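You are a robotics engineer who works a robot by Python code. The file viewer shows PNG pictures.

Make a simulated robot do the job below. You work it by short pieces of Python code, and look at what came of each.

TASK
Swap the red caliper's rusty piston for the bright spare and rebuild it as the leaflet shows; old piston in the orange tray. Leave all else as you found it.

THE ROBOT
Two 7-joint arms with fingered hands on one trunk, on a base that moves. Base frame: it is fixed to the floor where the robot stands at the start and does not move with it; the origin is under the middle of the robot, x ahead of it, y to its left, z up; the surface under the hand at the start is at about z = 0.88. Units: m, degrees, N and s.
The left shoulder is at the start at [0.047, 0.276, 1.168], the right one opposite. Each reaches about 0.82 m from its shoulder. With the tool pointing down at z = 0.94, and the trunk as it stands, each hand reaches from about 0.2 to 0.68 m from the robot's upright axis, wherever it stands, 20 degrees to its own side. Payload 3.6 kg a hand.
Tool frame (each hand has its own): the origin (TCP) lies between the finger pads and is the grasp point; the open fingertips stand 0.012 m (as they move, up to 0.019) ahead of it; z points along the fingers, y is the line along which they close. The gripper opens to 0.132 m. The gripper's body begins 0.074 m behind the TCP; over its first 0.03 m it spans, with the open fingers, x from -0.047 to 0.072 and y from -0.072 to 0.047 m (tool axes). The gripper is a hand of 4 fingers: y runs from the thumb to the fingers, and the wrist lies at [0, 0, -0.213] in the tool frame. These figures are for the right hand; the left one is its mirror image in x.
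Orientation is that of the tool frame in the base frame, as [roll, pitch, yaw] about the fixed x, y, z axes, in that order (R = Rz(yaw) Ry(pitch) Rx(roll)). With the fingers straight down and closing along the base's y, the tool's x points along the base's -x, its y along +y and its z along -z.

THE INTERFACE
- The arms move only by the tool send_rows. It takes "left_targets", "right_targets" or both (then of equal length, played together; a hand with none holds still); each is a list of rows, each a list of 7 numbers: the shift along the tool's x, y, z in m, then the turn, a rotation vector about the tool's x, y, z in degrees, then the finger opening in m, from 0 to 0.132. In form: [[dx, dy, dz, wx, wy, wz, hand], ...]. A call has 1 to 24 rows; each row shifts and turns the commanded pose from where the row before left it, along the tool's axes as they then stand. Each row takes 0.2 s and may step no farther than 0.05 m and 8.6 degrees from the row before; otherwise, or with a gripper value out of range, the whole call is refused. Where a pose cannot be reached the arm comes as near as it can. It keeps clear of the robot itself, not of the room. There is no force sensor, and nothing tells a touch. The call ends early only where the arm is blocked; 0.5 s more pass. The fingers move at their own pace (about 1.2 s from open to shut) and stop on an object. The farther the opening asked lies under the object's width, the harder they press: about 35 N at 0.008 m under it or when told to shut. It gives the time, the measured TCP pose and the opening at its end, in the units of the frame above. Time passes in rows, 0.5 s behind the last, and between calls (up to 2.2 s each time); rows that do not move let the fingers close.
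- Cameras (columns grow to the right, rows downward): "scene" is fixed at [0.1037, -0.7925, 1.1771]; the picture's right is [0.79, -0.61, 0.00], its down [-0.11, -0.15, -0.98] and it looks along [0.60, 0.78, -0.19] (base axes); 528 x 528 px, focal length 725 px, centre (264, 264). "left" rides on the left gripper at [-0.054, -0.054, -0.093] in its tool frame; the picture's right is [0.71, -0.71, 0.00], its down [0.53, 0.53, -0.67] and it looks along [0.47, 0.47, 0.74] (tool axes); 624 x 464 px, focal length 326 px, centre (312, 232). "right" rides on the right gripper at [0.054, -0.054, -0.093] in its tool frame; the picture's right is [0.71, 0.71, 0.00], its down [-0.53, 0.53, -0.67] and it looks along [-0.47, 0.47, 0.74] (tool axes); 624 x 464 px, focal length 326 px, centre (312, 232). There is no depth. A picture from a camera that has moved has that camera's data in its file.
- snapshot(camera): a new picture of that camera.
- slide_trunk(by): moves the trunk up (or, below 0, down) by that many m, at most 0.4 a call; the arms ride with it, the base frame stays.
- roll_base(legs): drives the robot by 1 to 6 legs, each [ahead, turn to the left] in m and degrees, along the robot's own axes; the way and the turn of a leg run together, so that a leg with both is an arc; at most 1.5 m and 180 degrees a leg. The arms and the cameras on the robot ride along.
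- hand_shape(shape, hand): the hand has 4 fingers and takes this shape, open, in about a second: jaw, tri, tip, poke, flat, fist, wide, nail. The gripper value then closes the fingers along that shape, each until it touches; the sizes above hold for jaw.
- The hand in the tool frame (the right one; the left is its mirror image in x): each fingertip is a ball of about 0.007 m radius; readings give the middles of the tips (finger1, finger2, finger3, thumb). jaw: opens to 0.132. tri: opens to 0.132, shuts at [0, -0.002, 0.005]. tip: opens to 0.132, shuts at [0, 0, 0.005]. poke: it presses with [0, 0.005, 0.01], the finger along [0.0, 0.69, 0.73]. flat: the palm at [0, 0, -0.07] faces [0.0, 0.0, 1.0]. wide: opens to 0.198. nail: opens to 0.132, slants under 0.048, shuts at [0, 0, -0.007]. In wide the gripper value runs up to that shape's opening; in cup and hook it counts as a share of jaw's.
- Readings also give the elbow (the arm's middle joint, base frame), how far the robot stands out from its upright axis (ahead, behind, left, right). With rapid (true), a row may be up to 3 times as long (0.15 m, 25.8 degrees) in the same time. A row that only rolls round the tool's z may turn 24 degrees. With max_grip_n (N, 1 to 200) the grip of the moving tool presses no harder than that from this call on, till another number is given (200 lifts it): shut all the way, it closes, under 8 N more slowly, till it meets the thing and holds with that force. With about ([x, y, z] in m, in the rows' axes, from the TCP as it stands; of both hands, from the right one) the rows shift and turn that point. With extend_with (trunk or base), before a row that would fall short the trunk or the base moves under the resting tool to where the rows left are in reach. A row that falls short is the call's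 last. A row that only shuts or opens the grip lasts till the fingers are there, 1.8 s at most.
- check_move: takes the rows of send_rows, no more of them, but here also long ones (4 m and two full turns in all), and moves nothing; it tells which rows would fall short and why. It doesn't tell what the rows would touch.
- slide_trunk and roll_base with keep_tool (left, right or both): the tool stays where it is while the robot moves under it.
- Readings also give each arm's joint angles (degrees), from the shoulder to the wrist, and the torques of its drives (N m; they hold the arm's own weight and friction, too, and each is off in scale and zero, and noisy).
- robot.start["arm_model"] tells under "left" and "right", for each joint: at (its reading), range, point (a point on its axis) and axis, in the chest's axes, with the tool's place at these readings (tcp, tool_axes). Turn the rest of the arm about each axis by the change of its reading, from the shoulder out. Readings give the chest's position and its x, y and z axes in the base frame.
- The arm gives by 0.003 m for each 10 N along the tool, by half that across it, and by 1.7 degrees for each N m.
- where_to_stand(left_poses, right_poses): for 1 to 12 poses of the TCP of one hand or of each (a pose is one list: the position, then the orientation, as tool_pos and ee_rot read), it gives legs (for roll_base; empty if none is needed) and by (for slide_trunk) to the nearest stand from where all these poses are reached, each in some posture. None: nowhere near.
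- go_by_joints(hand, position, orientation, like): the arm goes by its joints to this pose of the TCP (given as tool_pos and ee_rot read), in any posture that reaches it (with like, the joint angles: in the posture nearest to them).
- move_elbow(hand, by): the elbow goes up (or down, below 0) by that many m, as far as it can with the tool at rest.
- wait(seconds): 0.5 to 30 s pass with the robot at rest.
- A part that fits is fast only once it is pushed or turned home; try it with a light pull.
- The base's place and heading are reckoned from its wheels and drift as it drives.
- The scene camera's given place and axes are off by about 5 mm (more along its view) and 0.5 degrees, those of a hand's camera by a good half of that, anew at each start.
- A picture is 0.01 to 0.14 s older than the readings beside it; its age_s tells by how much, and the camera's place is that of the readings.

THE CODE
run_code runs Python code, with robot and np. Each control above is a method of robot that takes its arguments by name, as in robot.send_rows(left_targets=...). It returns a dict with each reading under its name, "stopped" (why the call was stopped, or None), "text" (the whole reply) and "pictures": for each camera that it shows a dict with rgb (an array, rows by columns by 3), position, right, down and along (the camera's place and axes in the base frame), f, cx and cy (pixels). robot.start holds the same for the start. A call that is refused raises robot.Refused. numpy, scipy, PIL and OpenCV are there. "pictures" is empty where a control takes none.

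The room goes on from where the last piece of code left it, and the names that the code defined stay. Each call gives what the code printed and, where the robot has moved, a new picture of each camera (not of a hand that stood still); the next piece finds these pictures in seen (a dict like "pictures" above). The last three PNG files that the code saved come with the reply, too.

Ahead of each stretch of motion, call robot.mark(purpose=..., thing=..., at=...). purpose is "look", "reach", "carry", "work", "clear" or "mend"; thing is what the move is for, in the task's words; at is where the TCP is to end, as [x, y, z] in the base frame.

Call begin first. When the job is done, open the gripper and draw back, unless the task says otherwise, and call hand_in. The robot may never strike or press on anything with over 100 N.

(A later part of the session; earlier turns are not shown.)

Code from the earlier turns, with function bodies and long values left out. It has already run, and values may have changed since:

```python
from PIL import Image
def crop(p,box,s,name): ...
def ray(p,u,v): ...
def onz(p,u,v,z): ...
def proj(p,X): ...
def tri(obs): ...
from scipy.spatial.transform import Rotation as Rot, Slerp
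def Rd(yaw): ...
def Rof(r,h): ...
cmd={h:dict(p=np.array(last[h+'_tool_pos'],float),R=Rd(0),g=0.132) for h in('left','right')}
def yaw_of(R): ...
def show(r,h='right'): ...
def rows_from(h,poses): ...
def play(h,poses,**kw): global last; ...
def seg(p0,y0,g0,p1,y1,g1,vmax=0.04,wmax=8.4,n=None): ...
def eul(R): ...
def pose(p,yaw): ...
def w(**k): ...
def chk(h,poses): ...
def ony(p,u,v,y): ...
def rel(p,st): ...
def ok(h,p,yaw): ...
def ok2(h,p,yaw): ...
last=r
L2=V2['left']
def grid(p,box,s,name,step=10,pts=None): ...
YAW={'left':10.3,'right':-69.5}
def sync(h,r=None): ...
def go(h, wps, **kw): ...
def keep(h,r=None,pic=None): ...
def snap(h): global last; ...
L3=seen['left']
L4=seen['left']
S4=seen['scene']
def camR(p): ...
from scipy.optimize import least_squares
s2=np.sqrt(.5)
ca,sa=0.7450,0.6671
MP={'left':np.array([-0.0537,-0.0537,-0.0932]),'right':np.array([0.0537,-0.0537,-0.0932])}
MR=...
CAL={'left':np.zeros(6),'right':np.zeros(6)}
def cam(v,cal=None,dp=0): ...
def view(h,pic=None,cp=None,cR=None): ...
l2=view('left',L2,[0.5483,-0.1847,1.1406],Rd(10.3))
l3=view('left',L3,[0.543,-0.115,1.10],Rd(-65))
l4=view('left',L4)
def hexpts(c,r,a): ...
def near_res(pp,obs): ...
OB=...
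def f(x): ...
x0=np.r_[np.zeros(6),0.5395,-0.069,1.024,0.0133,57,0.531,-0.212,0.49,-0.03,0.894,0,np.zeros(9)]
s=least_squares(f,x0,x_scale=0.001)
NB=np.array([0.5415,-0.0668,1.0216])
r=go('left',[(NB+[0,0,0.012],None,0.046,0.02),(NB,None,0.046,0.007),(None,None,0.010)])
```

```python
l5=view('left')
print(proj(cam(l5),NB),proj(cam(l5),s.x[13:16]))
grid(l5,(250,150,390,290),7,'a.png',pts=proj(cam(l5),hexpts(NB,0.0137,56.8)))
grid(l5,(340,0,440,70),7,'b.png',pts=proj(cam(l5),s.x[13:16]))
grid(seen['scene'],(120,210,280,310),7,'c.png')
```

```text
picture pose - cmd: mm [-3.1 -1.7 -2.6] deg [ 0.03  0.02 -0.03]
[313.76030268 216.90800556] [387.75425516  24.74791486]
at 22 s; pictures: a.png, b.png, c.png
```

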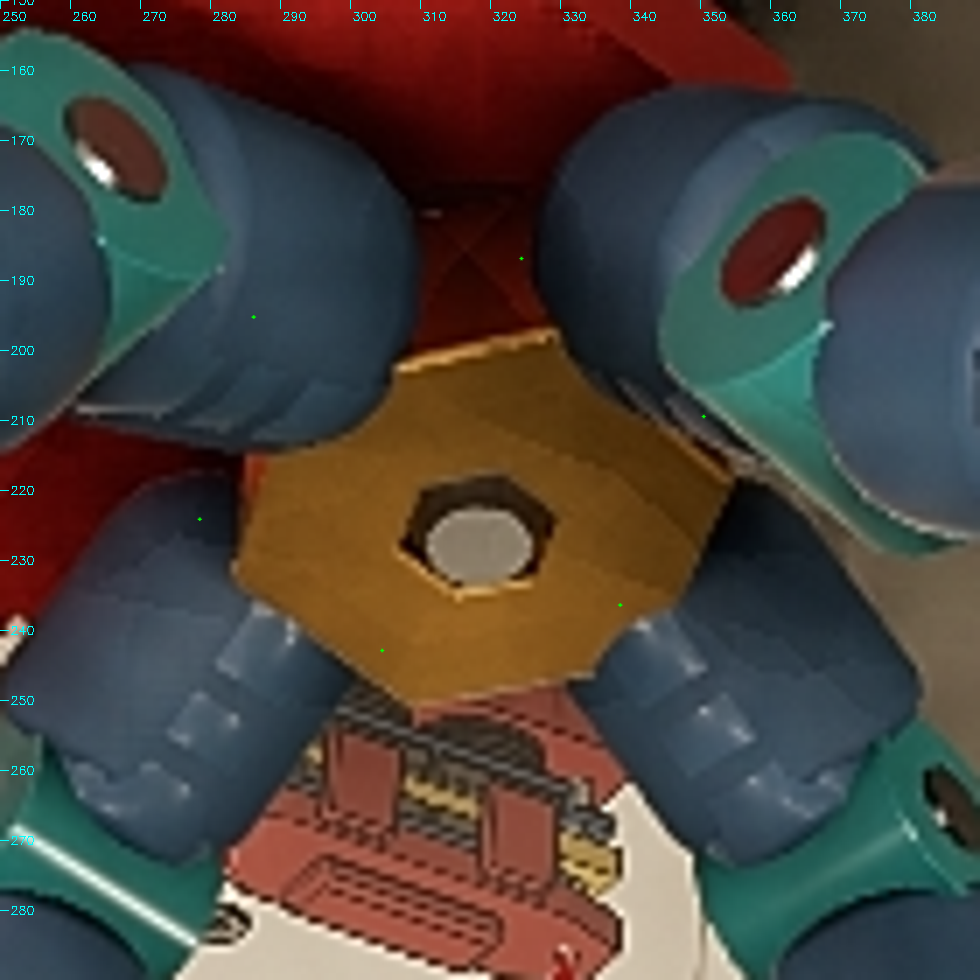

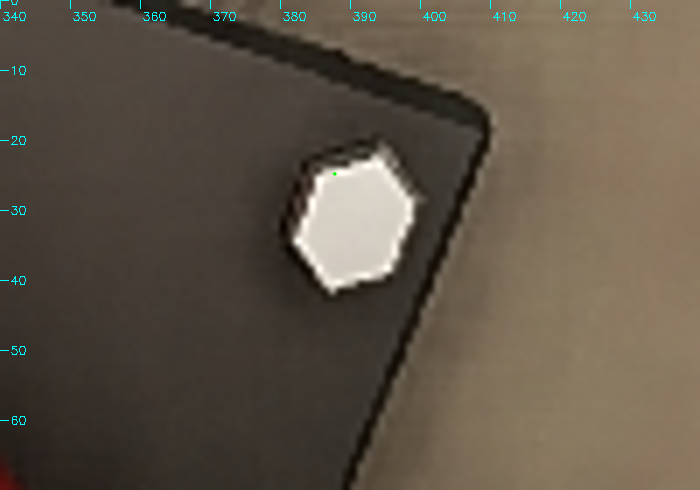

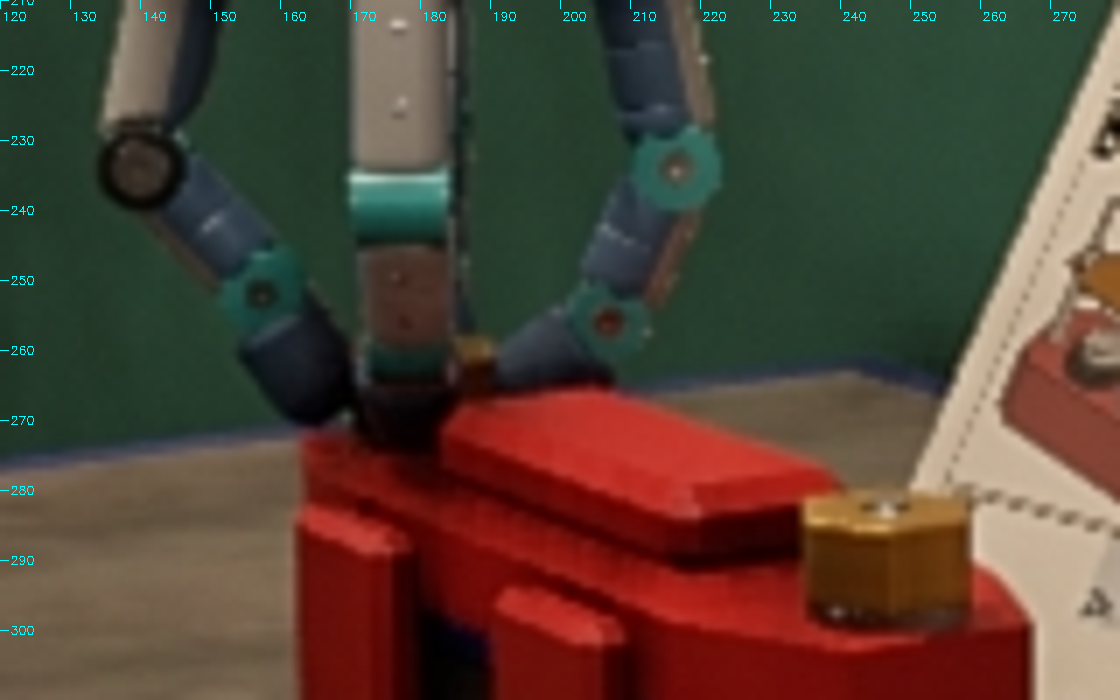

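```python
def roll(h,deg,dz=0.0,step=22.0,pre=(),post=(),**kw):
    # pure roll about the tool axis, with optional rise
    n=int(np.ceil(abs(deg)/step-1e-9));p,R,g=cmd[h]['p'],cmd[h]['R'],cmd[h]['g']
    poses=[(p,R,gg) for gg in pre]
    if pre:g=pre[-1]
    for k in range(1,n+1):
        poses.append((p+np.array([0,0,dz*k/n]),R@Rot.from_euler('z',-deg*k/n,degrees=True).as_matrix(),g))
    poses+=[(poses[-1][0],poses[-1][1],gg) for gg in post]
    YAW[h]+=deg
    return play(h,poses,**kw)
robot.mark(purpose='work',thing='far nut of the caliper',at=list(NB))
r=roll('left',60,step=12)
print(np.array(r['left_fingertips']))
```

```text
t 23.5 stop None | pos [ 0.5427 -0.0702  1.0199] yaw -63.2 err mm [ 1.2 -3.4 -1.7] rot [-0.05  0.09 -0.2 ] gap 0.0251
   q [76.5, 41.9, -68.4, 95.0, -94.8, 90.6, -96.2] tau [16.5, 7.42, 6.5, 0.95, -0.35, 1.49, 0.08]
[[-0.0135  0.0001  0.0022]
 [-0.0004  0.0165  0.004 ]
 [ 0.0174  0.0006  0.0035]
 [-0.0001 -0.0146  0.0031]]
at 24 s; pictures: scene, left
```

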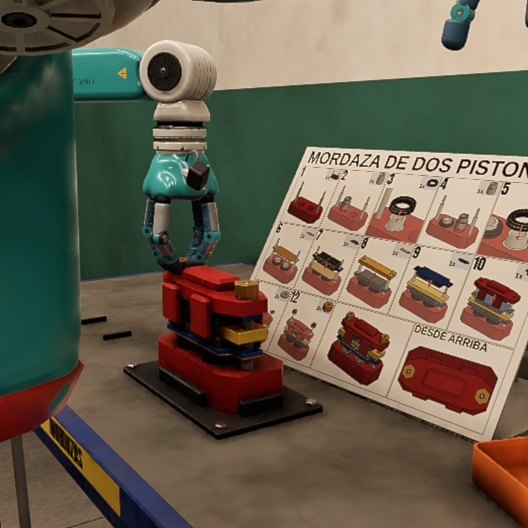

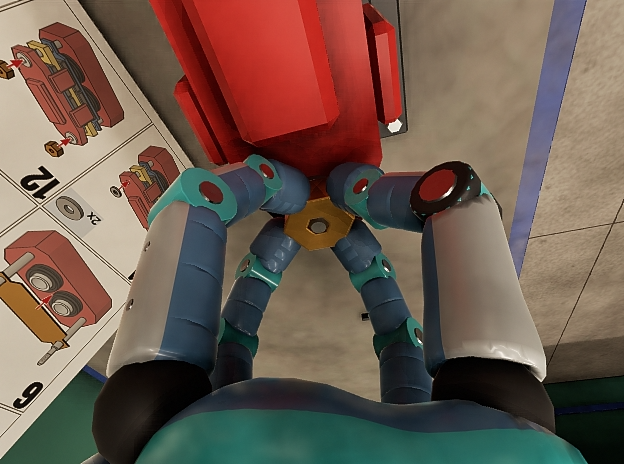

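```python
l6=view('left')
r=roll('left',240,dz=0.0015)
print(np.array(r['left_fingertips']))
```

```text
picture pose - cmd: mm [-1.7 -2.3 -1.7] deg [ 0.02  0.04 -0.21]
t 26.2 stop None | pos [ 0.5384 -0.0662  1.0203] yaw 176.9 err mm [-3.1  0.6 -2.8] rot [ 0.01  0.2  -0.1 ] gap 0.0252
   q [69.9, 39.4, -58.9, 95.4, -100.7, 98.1, 142.9] tau [18.66, 3.69, 7.76, 2.0, -1.07, -0.61, 0.13]
[[-0.0135  0.0001  0.0022]
 [-0.0004  0.0165  0.004 ]
 [ 0.018   0.0001  0.0038]
 [-0.0001 -0.0146  0.0031]]
at 26 s; pictures: scene, left
```

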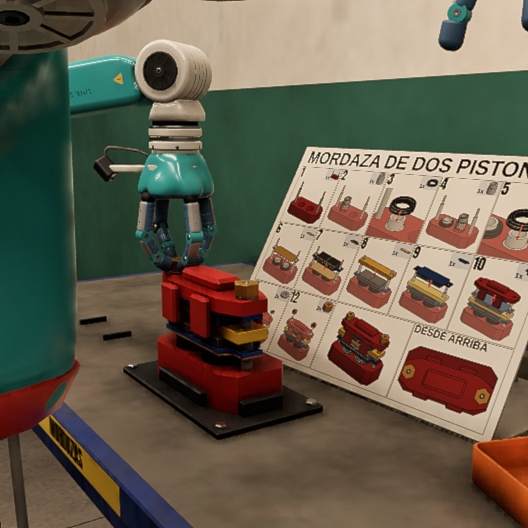

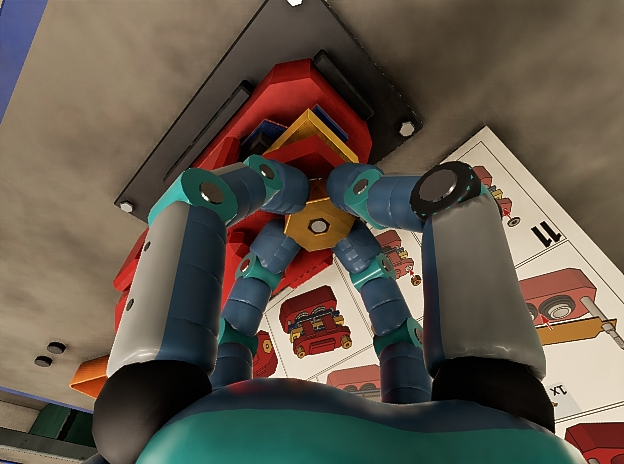

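```python
l7=view('left')
def side(ims,name):
    H=max(i.shape[0] for i in ims);Image.fromarray(np.concatenate([np.pad(i,((0,H-i.shape[0]),(0,4),(0,0))) for i in ims],1)).save(name)
side([grid(v,(275,170,365,260),5,None) for v in (l5,l6,l7)],'a.png')
grid(seen['scene'],(120,210,280,310),7,'c.png')
```

```text
picture pose - cmd: mm [-5.3  2.  -3.2] deg [-0.    0.1  -0.13]
at 26 s; pictures: a.png, c.png
```

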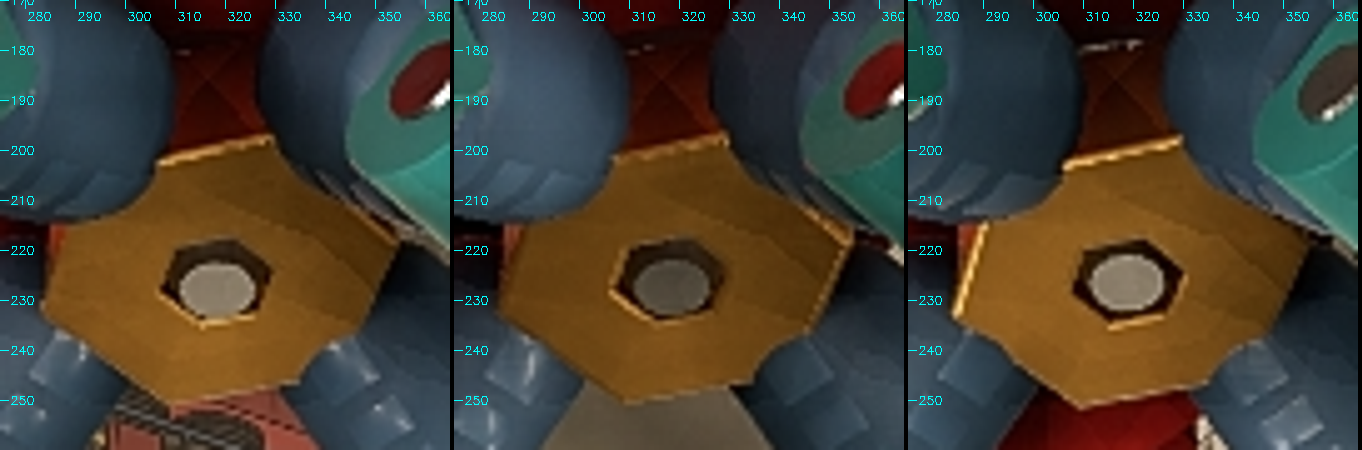

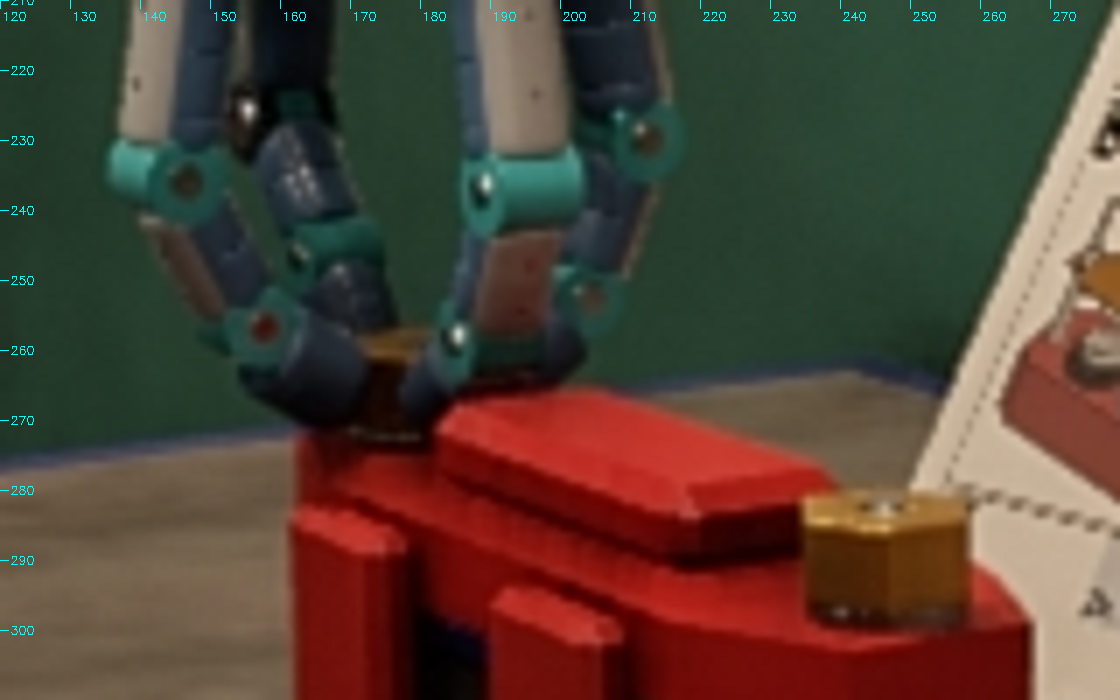

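```python
r=go('left',[(cmd['left']['p']+[0,0,0.003],None,None,0.0015)])
```

```text
t 27.1 stop None | pos [ 0.5389 -0.0661  1.0206] yaw 176.9 err mm [-2.6  0.7 -5.5] rot [ 0.12  0.29 -0.1 ] gap 0.0252
   q [70.1, 39.4, -58.9, 95.3, -100.5, 98.2, 142.9] tau [20.33, 3.87, 8.67, 2.69, -0.7, -0.58, 0.05]
at 27 s; pictures: scene
```

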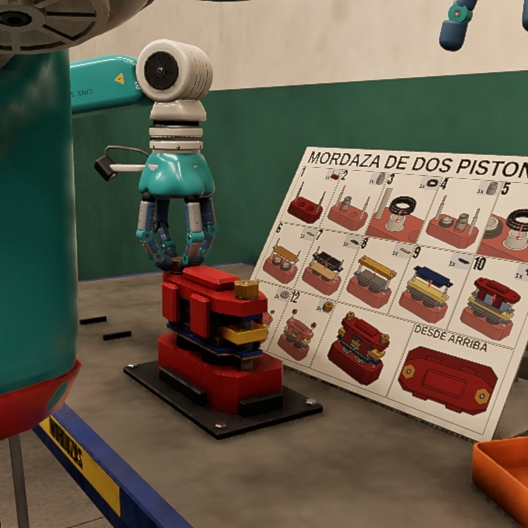

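```python
l8=view('left')
side([grid(v,(275,170,365,260),6,None) for v in (l7,l8)],'a.png')
grid(seen['scene'],(120,210,280,310),7,'c.png')
```

```text
picture pose - cmd: mm [-4.2  2.4 -5.5] deg [-0.01  0.28 -0.13]
at 27 s; pictures: a.png, c.png
```

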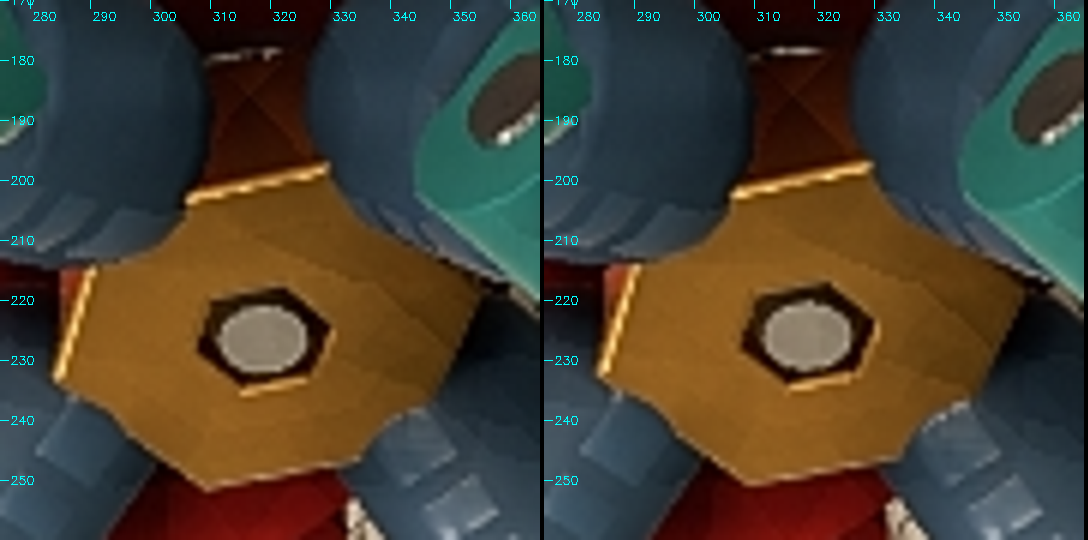

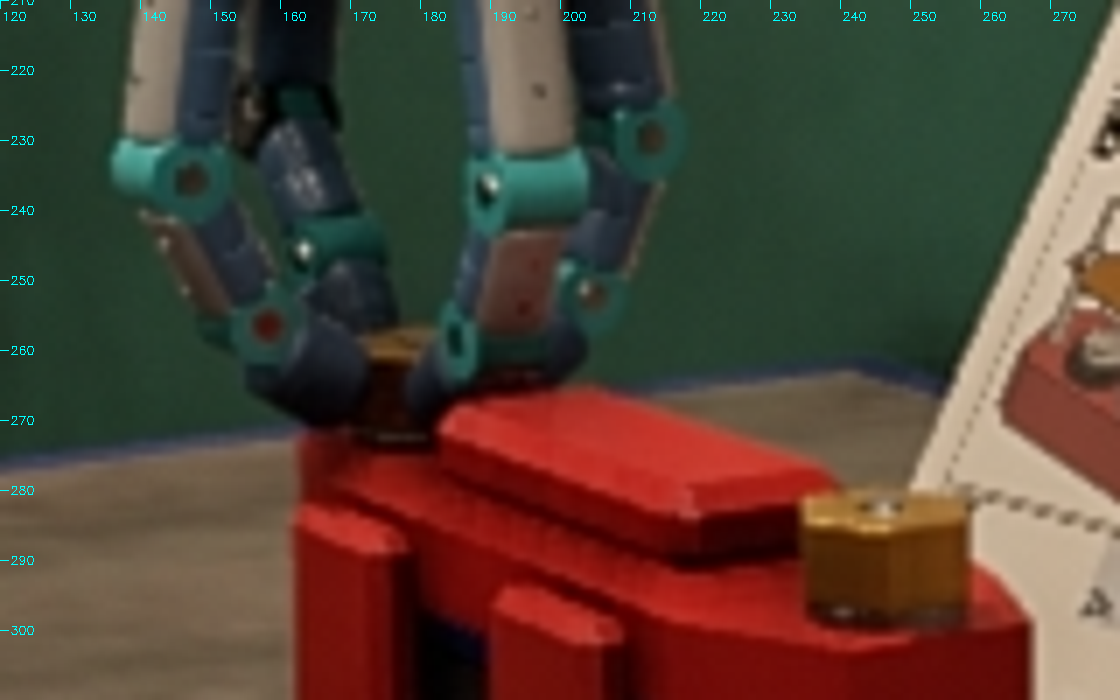

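```python
c2,c3,c4=cam(l2),cam(l3),cam(l4)
for a,b in (((220,158.3),(306.3,146.5)),((243,181.5),(347.5,135.8))):
    X,e=tri([(c2,*a),(c3,*b)]);print(X.round(4),e,np.linalg.norm(X[:2]-NB[:2]))
print(tri([(c2,235,198.5),(c3,378,151)]))
print(tri([(c2,173,175.5),(c3,322.5,203.5)]))
print(tri([(c4,355,125),(c3,367.5,193)]))
```

```text
[ 0.5514 -0.1037  1.0189] [array([ 0.2, -0.1]), array([0. , 0.3])] 0.038211166285688256
[ 0.5269 -0.1029  1.019 ] [array([-0.8,  0.5]), array([-0.1, -1.3])] 0.03894040568814935
(array([ 0.51251894, -0.07848636,  1.00498559]), [array([ 0.3, -0.2]), array([0. , 0.5])])
(array([ 0.55846043, -0.05308524,  1.00633827]), [array([-0.4,  0.3]), array([-0.1, -0.6])])
(array([ 0.5259876 , -0.05138541,  1.00718903]), [array([0.2, 0.6]), array([ 0.2, -0.3])])
at 27 s; pictures: none, as the robot has not moved
```

```python
def rewind(h,deg,ztop,zend,gopen=0.038,gshut=0.010,xy=None,step=23.5,**kw):
    n=int(np.ceil(abs(deg)/step));p,R=cmd[h]['p'].copy(),cmd[h]['R']
    poses=[(p,R,gopen)];xy=p[:2] if xy is None else np.array(xy)
    for k in range(1,n+1):
        z=ztop if k<n else (ztop+zend)/2
        q=p[:2]+(xy-p[:2])*k/n
        poses.append((np.r_[q,z],R@Rot.from_euler('z',-deg*k/n,degrees=True).as_matrix(),gopen))
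    Q=poses[-1][1];e=np.r_[xy,zend]
    poses+=[(e,Q,gopen),(e,Q,gopen),(e,Q,gshut)]
    YAW[h]+=deg
    return play(h,poses,**kw)
turnB=300
r=rewind('left',-300,1.030,1.0225,xy=[0.5417,-0.0673],max_grip_n=18)
print(np.array(r['left_fingertips']))
r=roll('left',318,dz=0.003,step=23.5);turnB+=318
```

```text
Traceback (most recent call last):
  File "code24", line 14, in <module>
    r=rewind('left',-300,1.030,1.0225,xy=[0.5417,-0.0673],max_grip_n=18)
  File "code24", line 12, in rewind
    return play(h,poses,**kw)
  File "code3", line 29, in play
    r=robot.send_rows(**{h+'_targets':rows_from(h,ch)},**kw)
Refused: row 2 steps farther than a row can; nothing moved
at 27 s; pictures: scene
```

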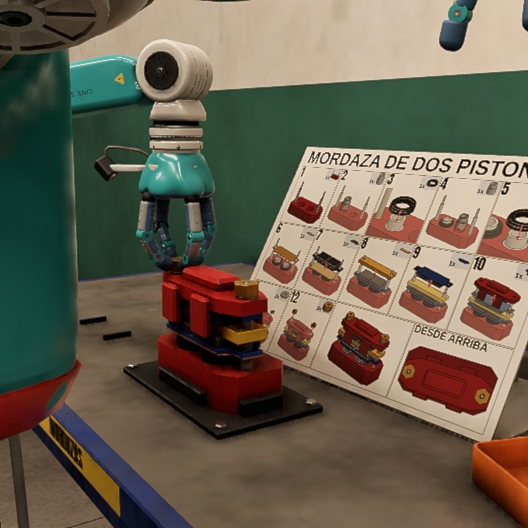

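```python
l9=view('left')
side([grid(v,(275,170,365,260),6,None) for v in (l8,l9)],'a.png')
grid(seen['scene'],(120,210,280,310),7,'c.png')
```

```text
picture pose - cmd: mm [-4.2  2.4 -5.5] deg [-0.01  0.28 -0.13]
at 27 s; pictures: a.png, c.png
```

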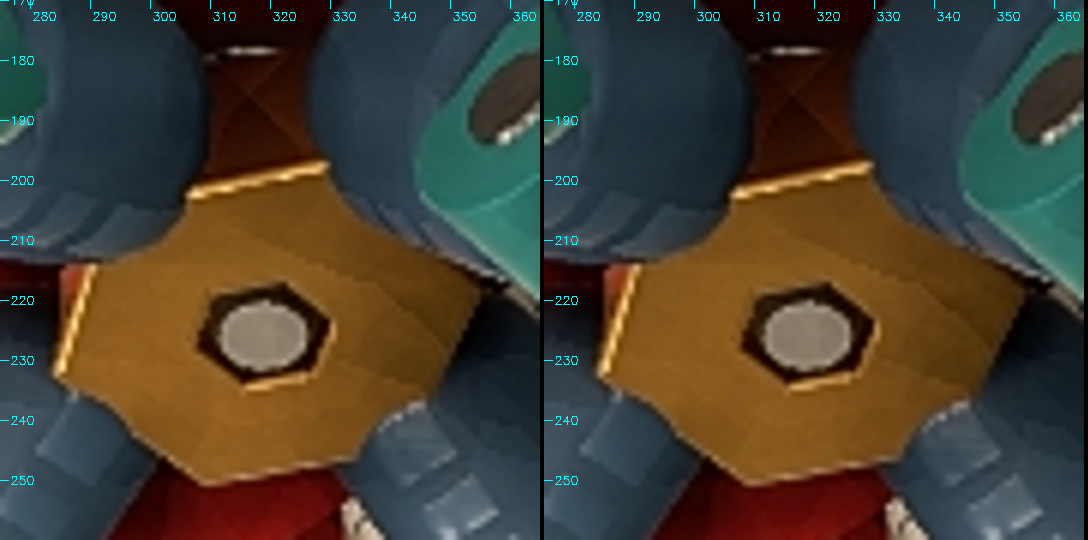

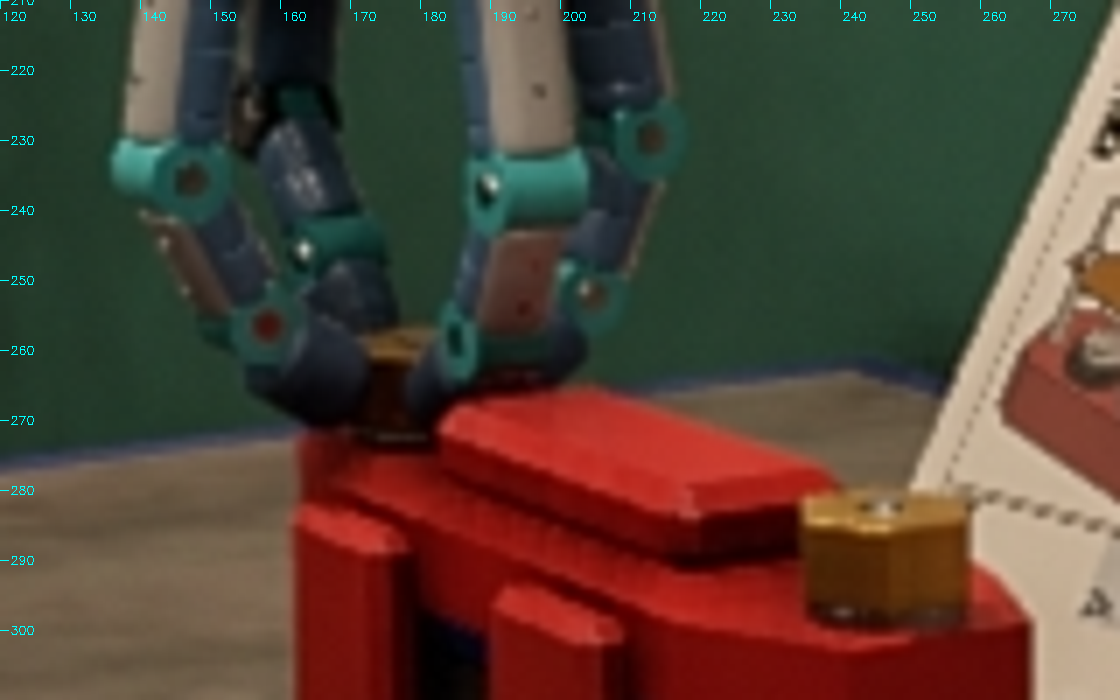

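```python
YAW['left']+=300;print(YAW)
def rz(d): return Rot.from_euler('z',-d,degrees=True).as_matrix()
def rewind(h,deg,ztop,zend,gopen=0.038,gshut=0.010,xy=None,step=23.9,**kw):
    p,R=cmd[h]['p'].copy(),cmd[h]['R'];sg=np.sign(deg)
    xy=p[:2] if xy is None else np.array(xy)
    poses=[(p,R,gopen),(np.r_[xy,ztop],R@rz(sg*6),gopen)]
    mid=deg-sg*12;n=int(np.ceil(abs(mid)/step))
    for k in range(1,n+1): poses.append((np.r_[xy,ztop],R@rz(sg*6+mid*k/n),gopen))
    Q=R@rz(deg);e=np.r_[xy,zend]
    poses+=[(e,Q,gopen),(e,Q,gopen),(e,Q,gshut)]
    r=play(h,poses,**kw);YAW[h]+=deg
    return r
r=rewind('left',-300,1.029,1.0225,xy=[0.5417,-0.0673],max_grip_n=18)
print(np.array(r['left_fingertips']))
r=roll('left',318,dz=0.003,step=23.5);turnB+=318
l9=view('left',robot.snapshot(camera='left')['pictures']['left'])
side([grid(v,(275,170,365,260),6,None) for v in (l8,l9)],'a.png')
grid(robot.snapshot(camera='scene')['pictures']['scene'],(120,210,280,310),7,'c.png')
```

```text
{'left': 177, 'right': np.float64(-69.50000000000001)}
t 32.9 stop None | pos [ 0.5398 -0.0676  1.0199] yaw -122.9 err mm [-1.9 -0.3 -2.6] rot [-0.05 -0.08  0.1 ] gap 0.0239
   q [77.4, 42.6, -69.8, 95.4, -94.0, 89.4, -155.8] tau [17.18, 4.65, 6.68, 1.84, -0.23, 0.24, 0.05]
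[[-0.0149 -0.0004  0.0044]
 [ 0.0003  0.018   0.0051]
 [ 0.0171  0.      0.0046]
 [ 0.0002 -0.0171  0.0031]]
t 36.2 stop None | pos [ 0.5393 -0.0676  1.0212] yaw -164.8 err mm [-2.4 -0.3 -4.3] rot [-0.13  0.48  0.2 ] gap 0.0232
   q [68.8, 38.3, -56.7, 94.8, -101.8, 99.9, 160.6] tau [20.18, 4.36, 8.83, 2.58, -0.72, -0.28, 0.08]
picture pose - cmd: mm [-4.7  0.2 -4. ] deg [-0.19  0.39  0.12]
at 36 s; pictures: scene, left, a.png, c.png
```

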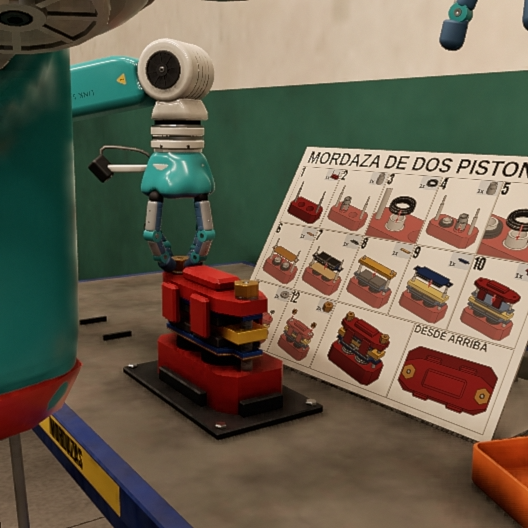

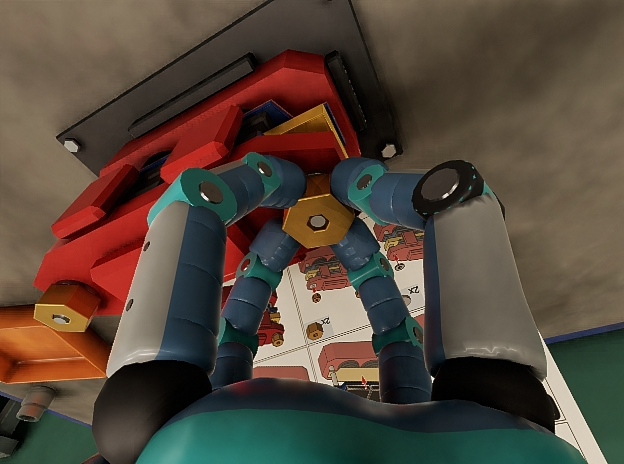

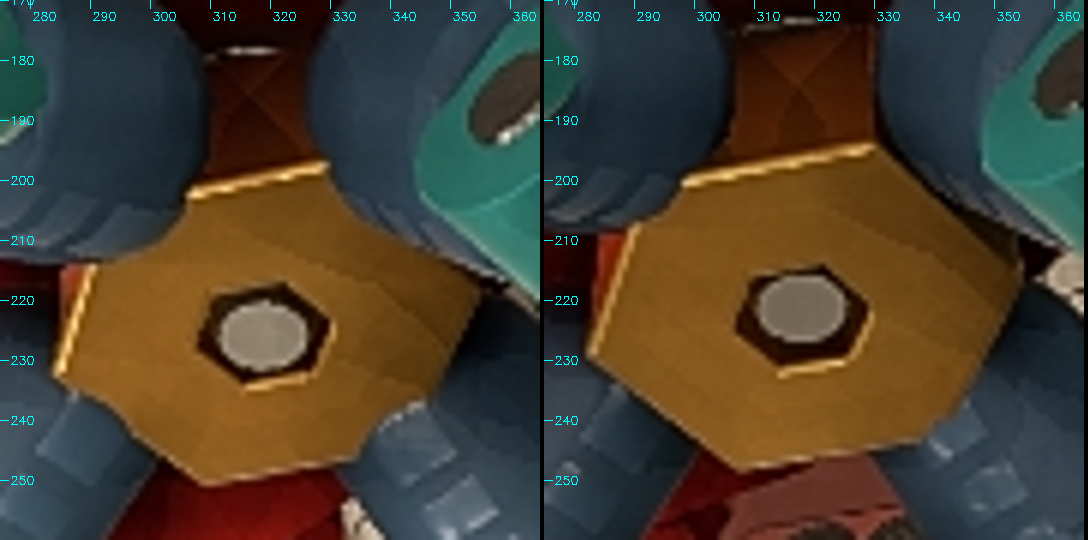

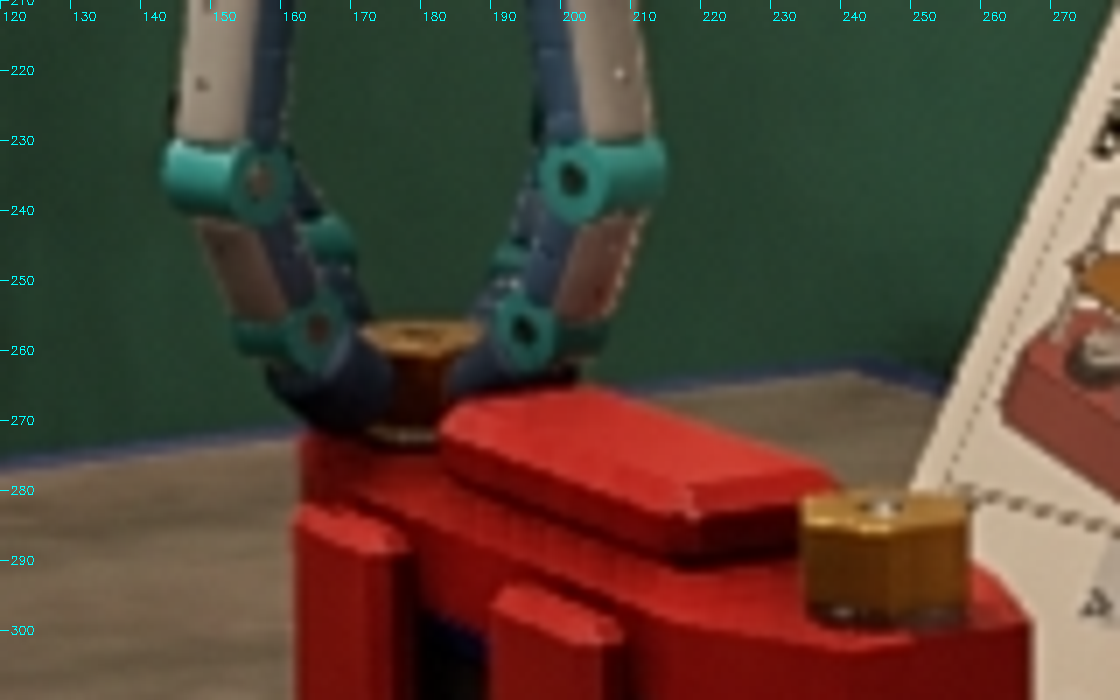

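```python
def pic(h): return robot.snapshot(camera=h)['pictures'][h]
def strokeB(gopen=0.038):
    global turnB
    z=1.0218+turnB/360*0.001
    rewind('left',-330,z+0.0065,z,gopen=gopen)
    r=roll('left',330,dz=0.0032,step=23.6);turnB+=330
    v=view('left',pic('left'));print(turnB)
    side([grid(v,(275,165,365,260),6,None),grid(pic('scene'),(145,235,215,295),9,None)],'a.png')
    return v
l10=strokeB()
```

```text
t 42.4 stop None | pos [ 0.5408 -0.0684  1.0205] yaw -134.9 err mm [-0.9 -1.1 -3. ] rot [-0.21 -0.07  0.1 ] gap 0.0244
   q [77.5, 42.6, -69.6, 95.2, -93.9, 89.6, -167.9] tau [18.3, 4.55, 7.4, 3.1, 0.24, 0.12, 0.02]
t 45.7 stop None | pos [ 0.5414 -0.0683  1.0225] yaw -165.1 err mm [-0.3 -1.  -4.2] rot [-0.03  0.1  -0.1 ] gap 0.0244
   q [67.8, 37.5, -55.0, 95.0, -103.4, 101.3, 160.4] tau [20.66, 4.29, 9.21, 4.07, 0.2, 0.34, -0.02]
picture pose - cmd: mm [-2.3 -0.1 -2.7] deg [ 0.02  0.01 -0.07]
948
at 46 s; pictures: scene, a.png
```

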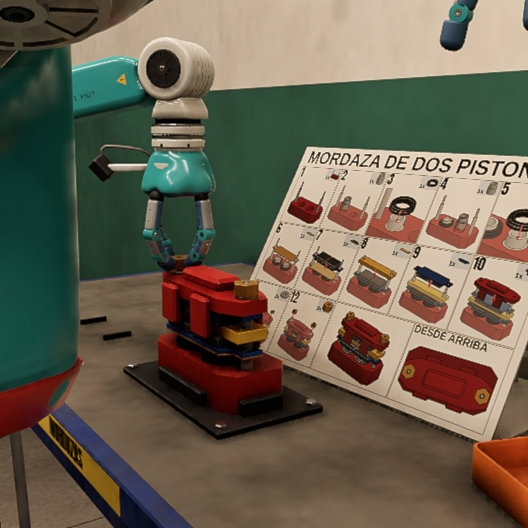

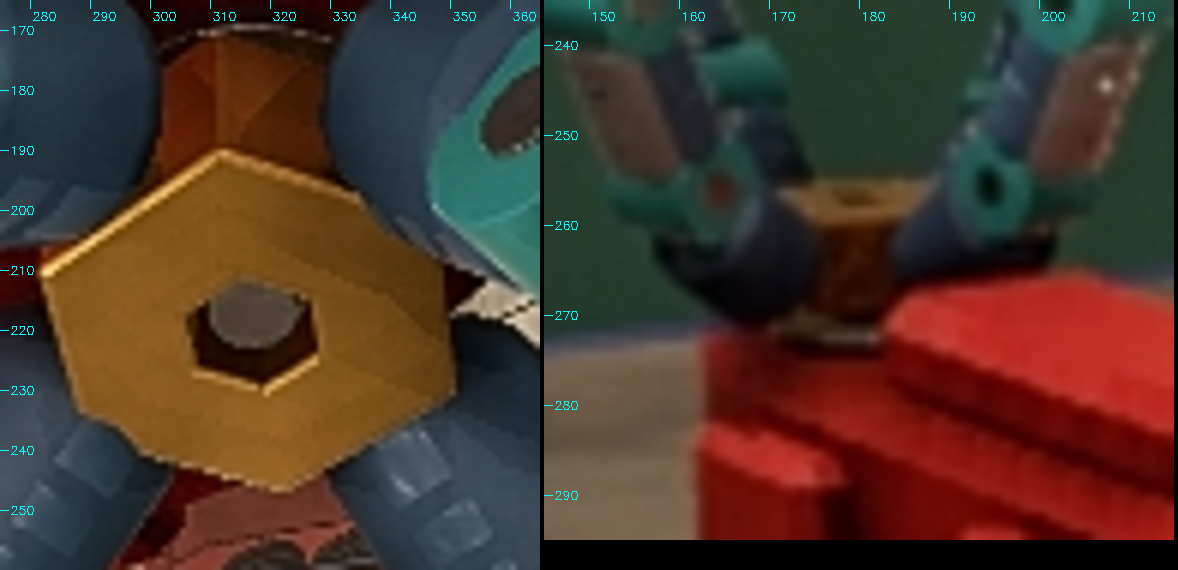

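```python
l11=strokeB()
```

```text
t 51.4 stop None | pos [ 0.54   -0.068   1.0237] yaw -134.7 err mm [-1.7 -0.7 -0.7] rot [-0.14  0.14  0.3 ] gap 0.0242
   q [77.2, 42.7, -68.9, 95.5, -93.9, 90.1, -167.6] tau [17.12, 4.35, 7.19, 2.54, 0.14, 0.4, 0.05]
t 54.7 stop None | pos [ 0.5401 -0.0672  1.0261] yaw -164.7 err mm [-1.6  0.1 -1.5] rot [-0.12  0.07  0.3 ] gap 0.0246
   q [70.0, 39.1, -57.7, 95.3, -100.8, 99.1, 161.2] tau [17.94, 3.79, 8.31, 3.31, -0.26, -0.58, 0.09]
picture pose - cmd: mm [-2.   0.7 -3.4] deg [-0.12 -0.08  0.22]
1278
at 55 s; pictures: scene, a.png
```

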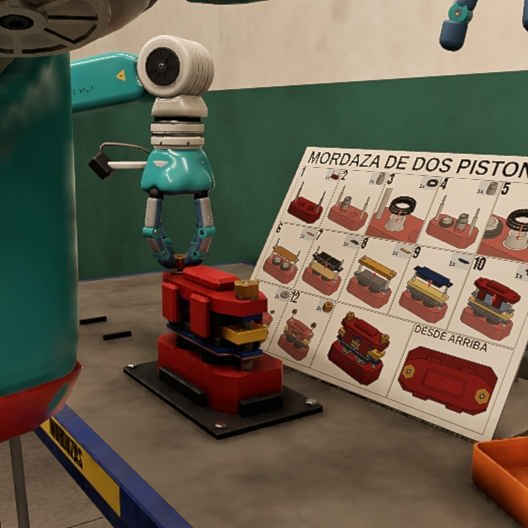

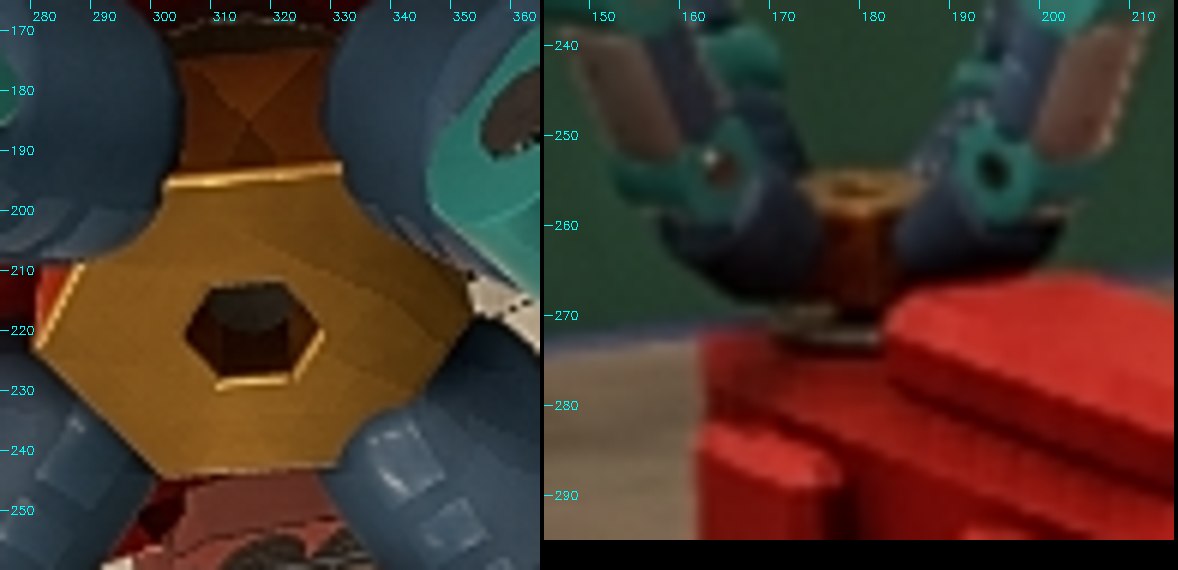

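```python
r=go('left',[(cmd['left']['p']+[0,0,0.004],None,None,0.002)])
v=view('left',pic('left'))
side([grid(v,(275,155,365,260),6,None),grid(pic('scene'),(145,230,215,295),9,None)],'a.png')
```

```text
t 55.3 stop None | pos [ 0.5401 -0.0673  1.0256] yaw -165.0 err mm [-1.6  0.  -6. ] rot [-0.05  0.19 -0.  ] gap 0.0246
   q [70.1, 39.1, -57.7, 95.3, -100.7, 99.2, 161.1] tau [22.16, 4.7, 10.38, 3.82, -0.26, -0.49, 0.0]
picture pose - cmd: mm [-3.2  1.8 -6.6] deg [-0.13  0.12  0.1 ]
at 55 s; pictures: scene, a.png
```

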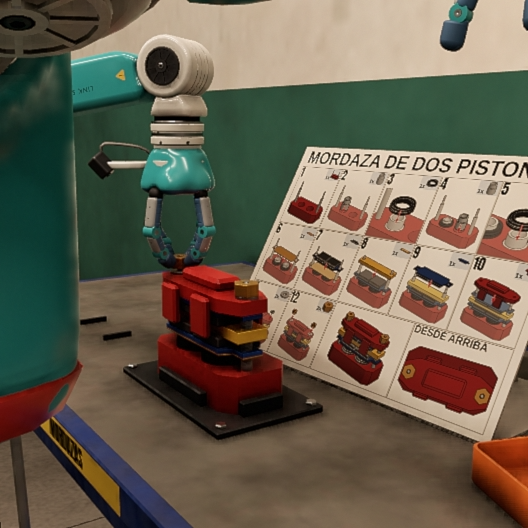

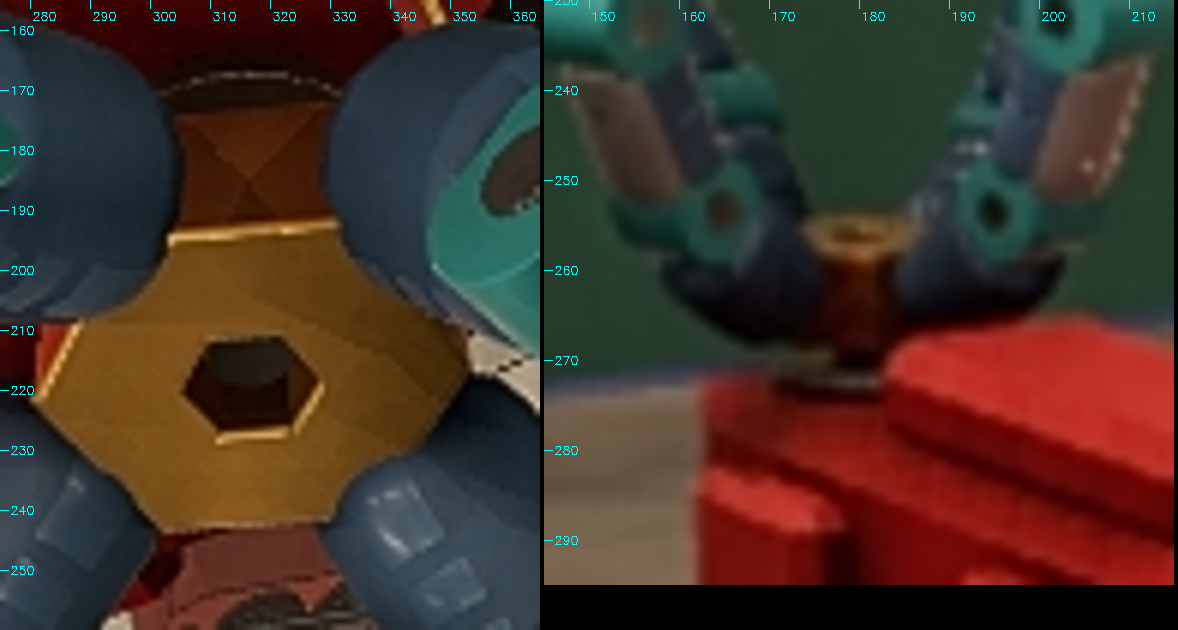

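```python
ims=[]
for i in range(3):
    z=1.0218+turnB/360*0.00125
    r0=rewind('left',-330,max(z+0.003,1.029),z)
    r=roll('left',330,dz=0.004,step=23.6);turnB+=330
    v=view('left',pic('left'));print('turn',turnB)
    ims.append(grid(pic('scene'),(155,230,205,290),8,None))
    if r['stopped'] or r['left_joint torques'][0]<19.2: break
side(ims,'a.png');grid(v,(275,145,365,260),6,'b.png');
```

```text
t 61.0 stop None | pos [ 0.5387 -0.0667  1.0243] yaw -134.5 err mm [-3.   0.6 -1.9] rot [-0.21  0.07  0.5 ] gap 0.0261
   q [77.8, 43.1, -69.5, 95.5, -93.3, 89.7, -167.5] tau [16.99, 3.72, 6.44, 2.57, 0.04, 0.25, 0.01]
t 64.3 stop None | pos [ 0.5405 -0.067   1.0302] yaw -164.8 err mm [-1.2  0.3 -0. ] rot [ 0.12 -0.07  0.2 ] gap 0.0254
   q [70.5, 39.1, -57.9, 95.4, -100.6, 99.3, 161.5] tau [15.16, 2.19, 6.04, 3.64, 0.54, 0.02, 0.08]
picture pose - cmd: mm [-2.5  1.1 -0.4] deg [ 0.16 -0.    0.22]
turn 1608
at 64 s; pictures: scene, left, a.png, b.png
```

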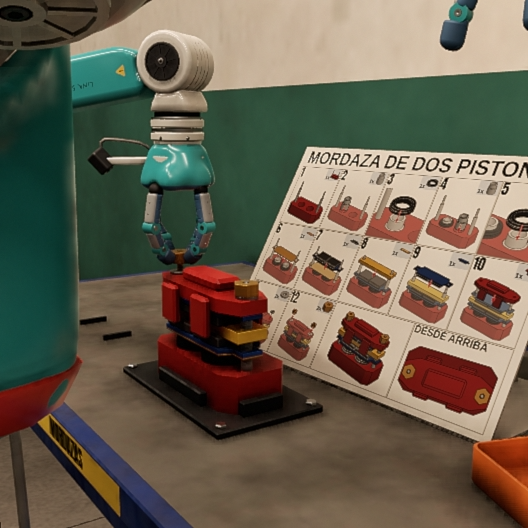

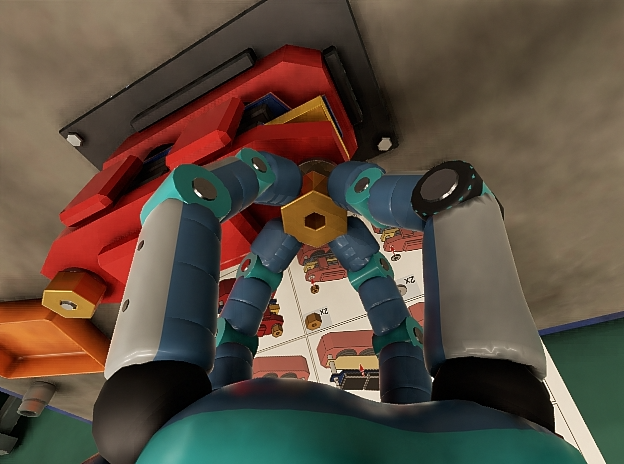

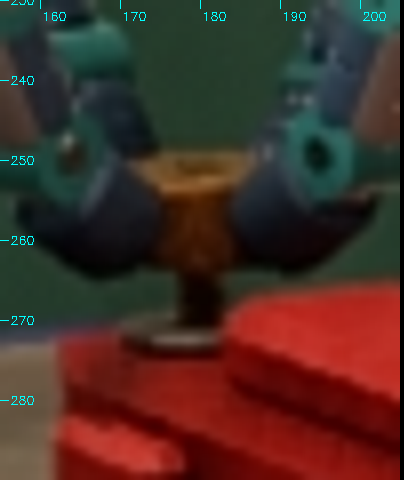

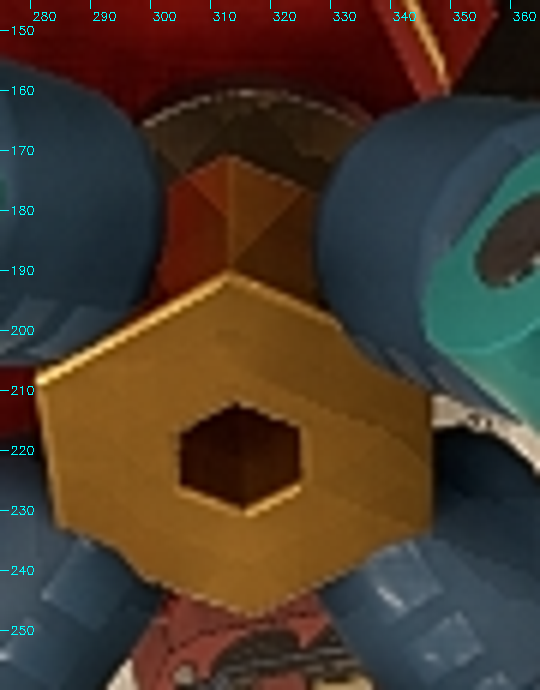

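```python
l12=v
side([grid(l3,(350,225,400,295),8,None),grid(l4,(490,85,624,175),6,None)],'a.png')
grid(l12,(40,0,420,190),3.3,'b.png');
print(onz(cam(l3),262,197,0.885),onz(cam(l4),357,196.5,0.885))
```

```text
[0.64802463 0.00164987 0.885     ] [6.47096313e-01 1.36400989e-04 8.85000000e-01]
at 64 s; pictures: a.png, b.png
```

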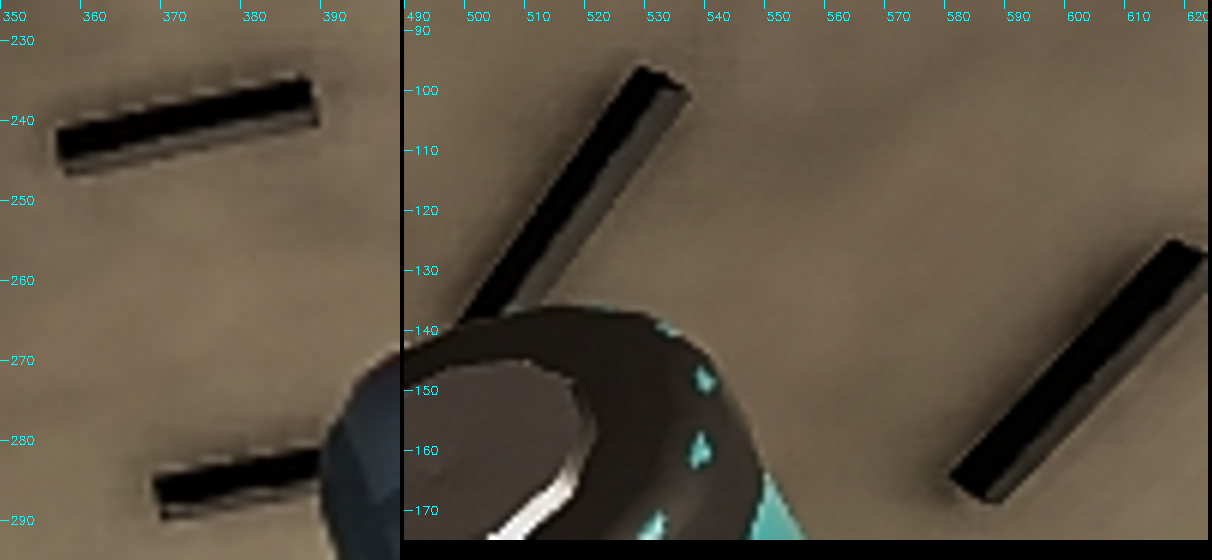

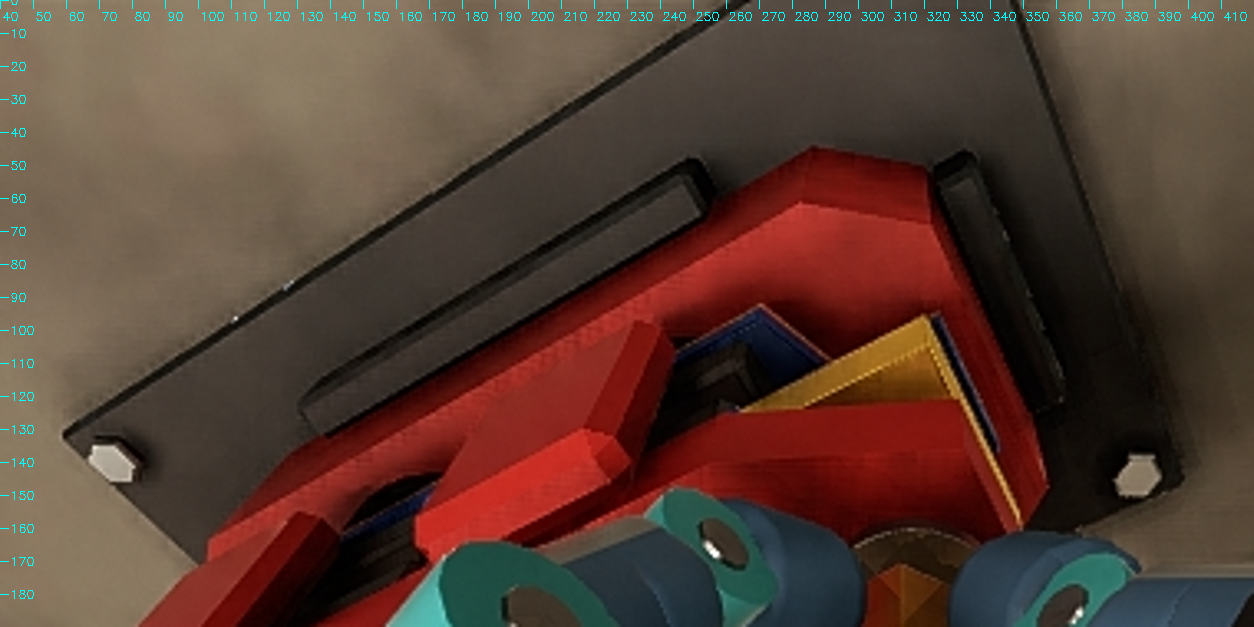

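```python
c12=cam(l12)
print('bar1 bottom',tri([(c3,388.7,234.5),(c4,529.5,95.8)]))
print('bar1 top far',tri([(c3,389.8,240.6),(c4,537.8,100.5)]))
print('bar2 bottom',tri([(c3,369,284.7),(c4,580.8,164.5)]))
print('bar2 top far',tri([(c3,370,290),(c4,589,168.6)]))
print('bolt fr',tri([(c2,399,74),(c12,74.3,139.6)]))
print('bolt bl',tri([(c2,162.7,90.2),(c12,384.7,144.3)]))
print('plate corner fr top',tri([(c2,409.5,76.5),(c12,59,132)]))
for z in (0.882,0.885):print(onz(c3,357,241,z),onz(c3,388.7,234.5,z),onz(c4,580.8,164.5,z),onz(c4,618.5,124.6,z))
```

```text
bar1 bottom (array([0.52104307, 0.10692263, 0.88736495]), [array([ 0.2, -0.4]), array([0.2, 0.8])])
bar1 top far (array([0.52160476, 0.11107368, 0.89413275]), [array([ 0.3, -0.5]), array([0.3, 0.9])])
bar2 bottom (array([0.56749365, 0.19621143, 0.8865879 ]), [array([ 0.2, -0.8]), array([0.6, 1.1])])
bar2 top far (array([0.56799721, 0.20220825, 0.89149145]), [array([ 0.3, -0.9]), array([0.7, 1.4])])
bolt fr (array([ 0.48297844, -0.24165089,  0.89364698]), [array([0., 0.]), array([0.1, 0. ])])
bolt bl (array([ 0.60402064, -0.03961373,  0.89362053]), [array([0.6, 0. ]), array([0.7, 0.3])])
plate corner fr top (array([ 0.4735115 , -0.24939352,  0.88996501]), [array([0.1, 0. ]), array([0.1, 0. ])])
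[0.5629315  0.11002213 0.882     ] [0.52156244 0.11273239 0.882     ] [0.56827898 0.19951735 0.882     ] [0.52717861 0.20227903 0.882     ]
[0.56249398 0.10716332 0.885     ] [0.52152373 0.10984745 0.885     ] [0.567161   0.19642353 0.885     ] [0.52650704 0.19915521 0.885     ]
at 64 s; pictures: none, as the robot has not moved
```

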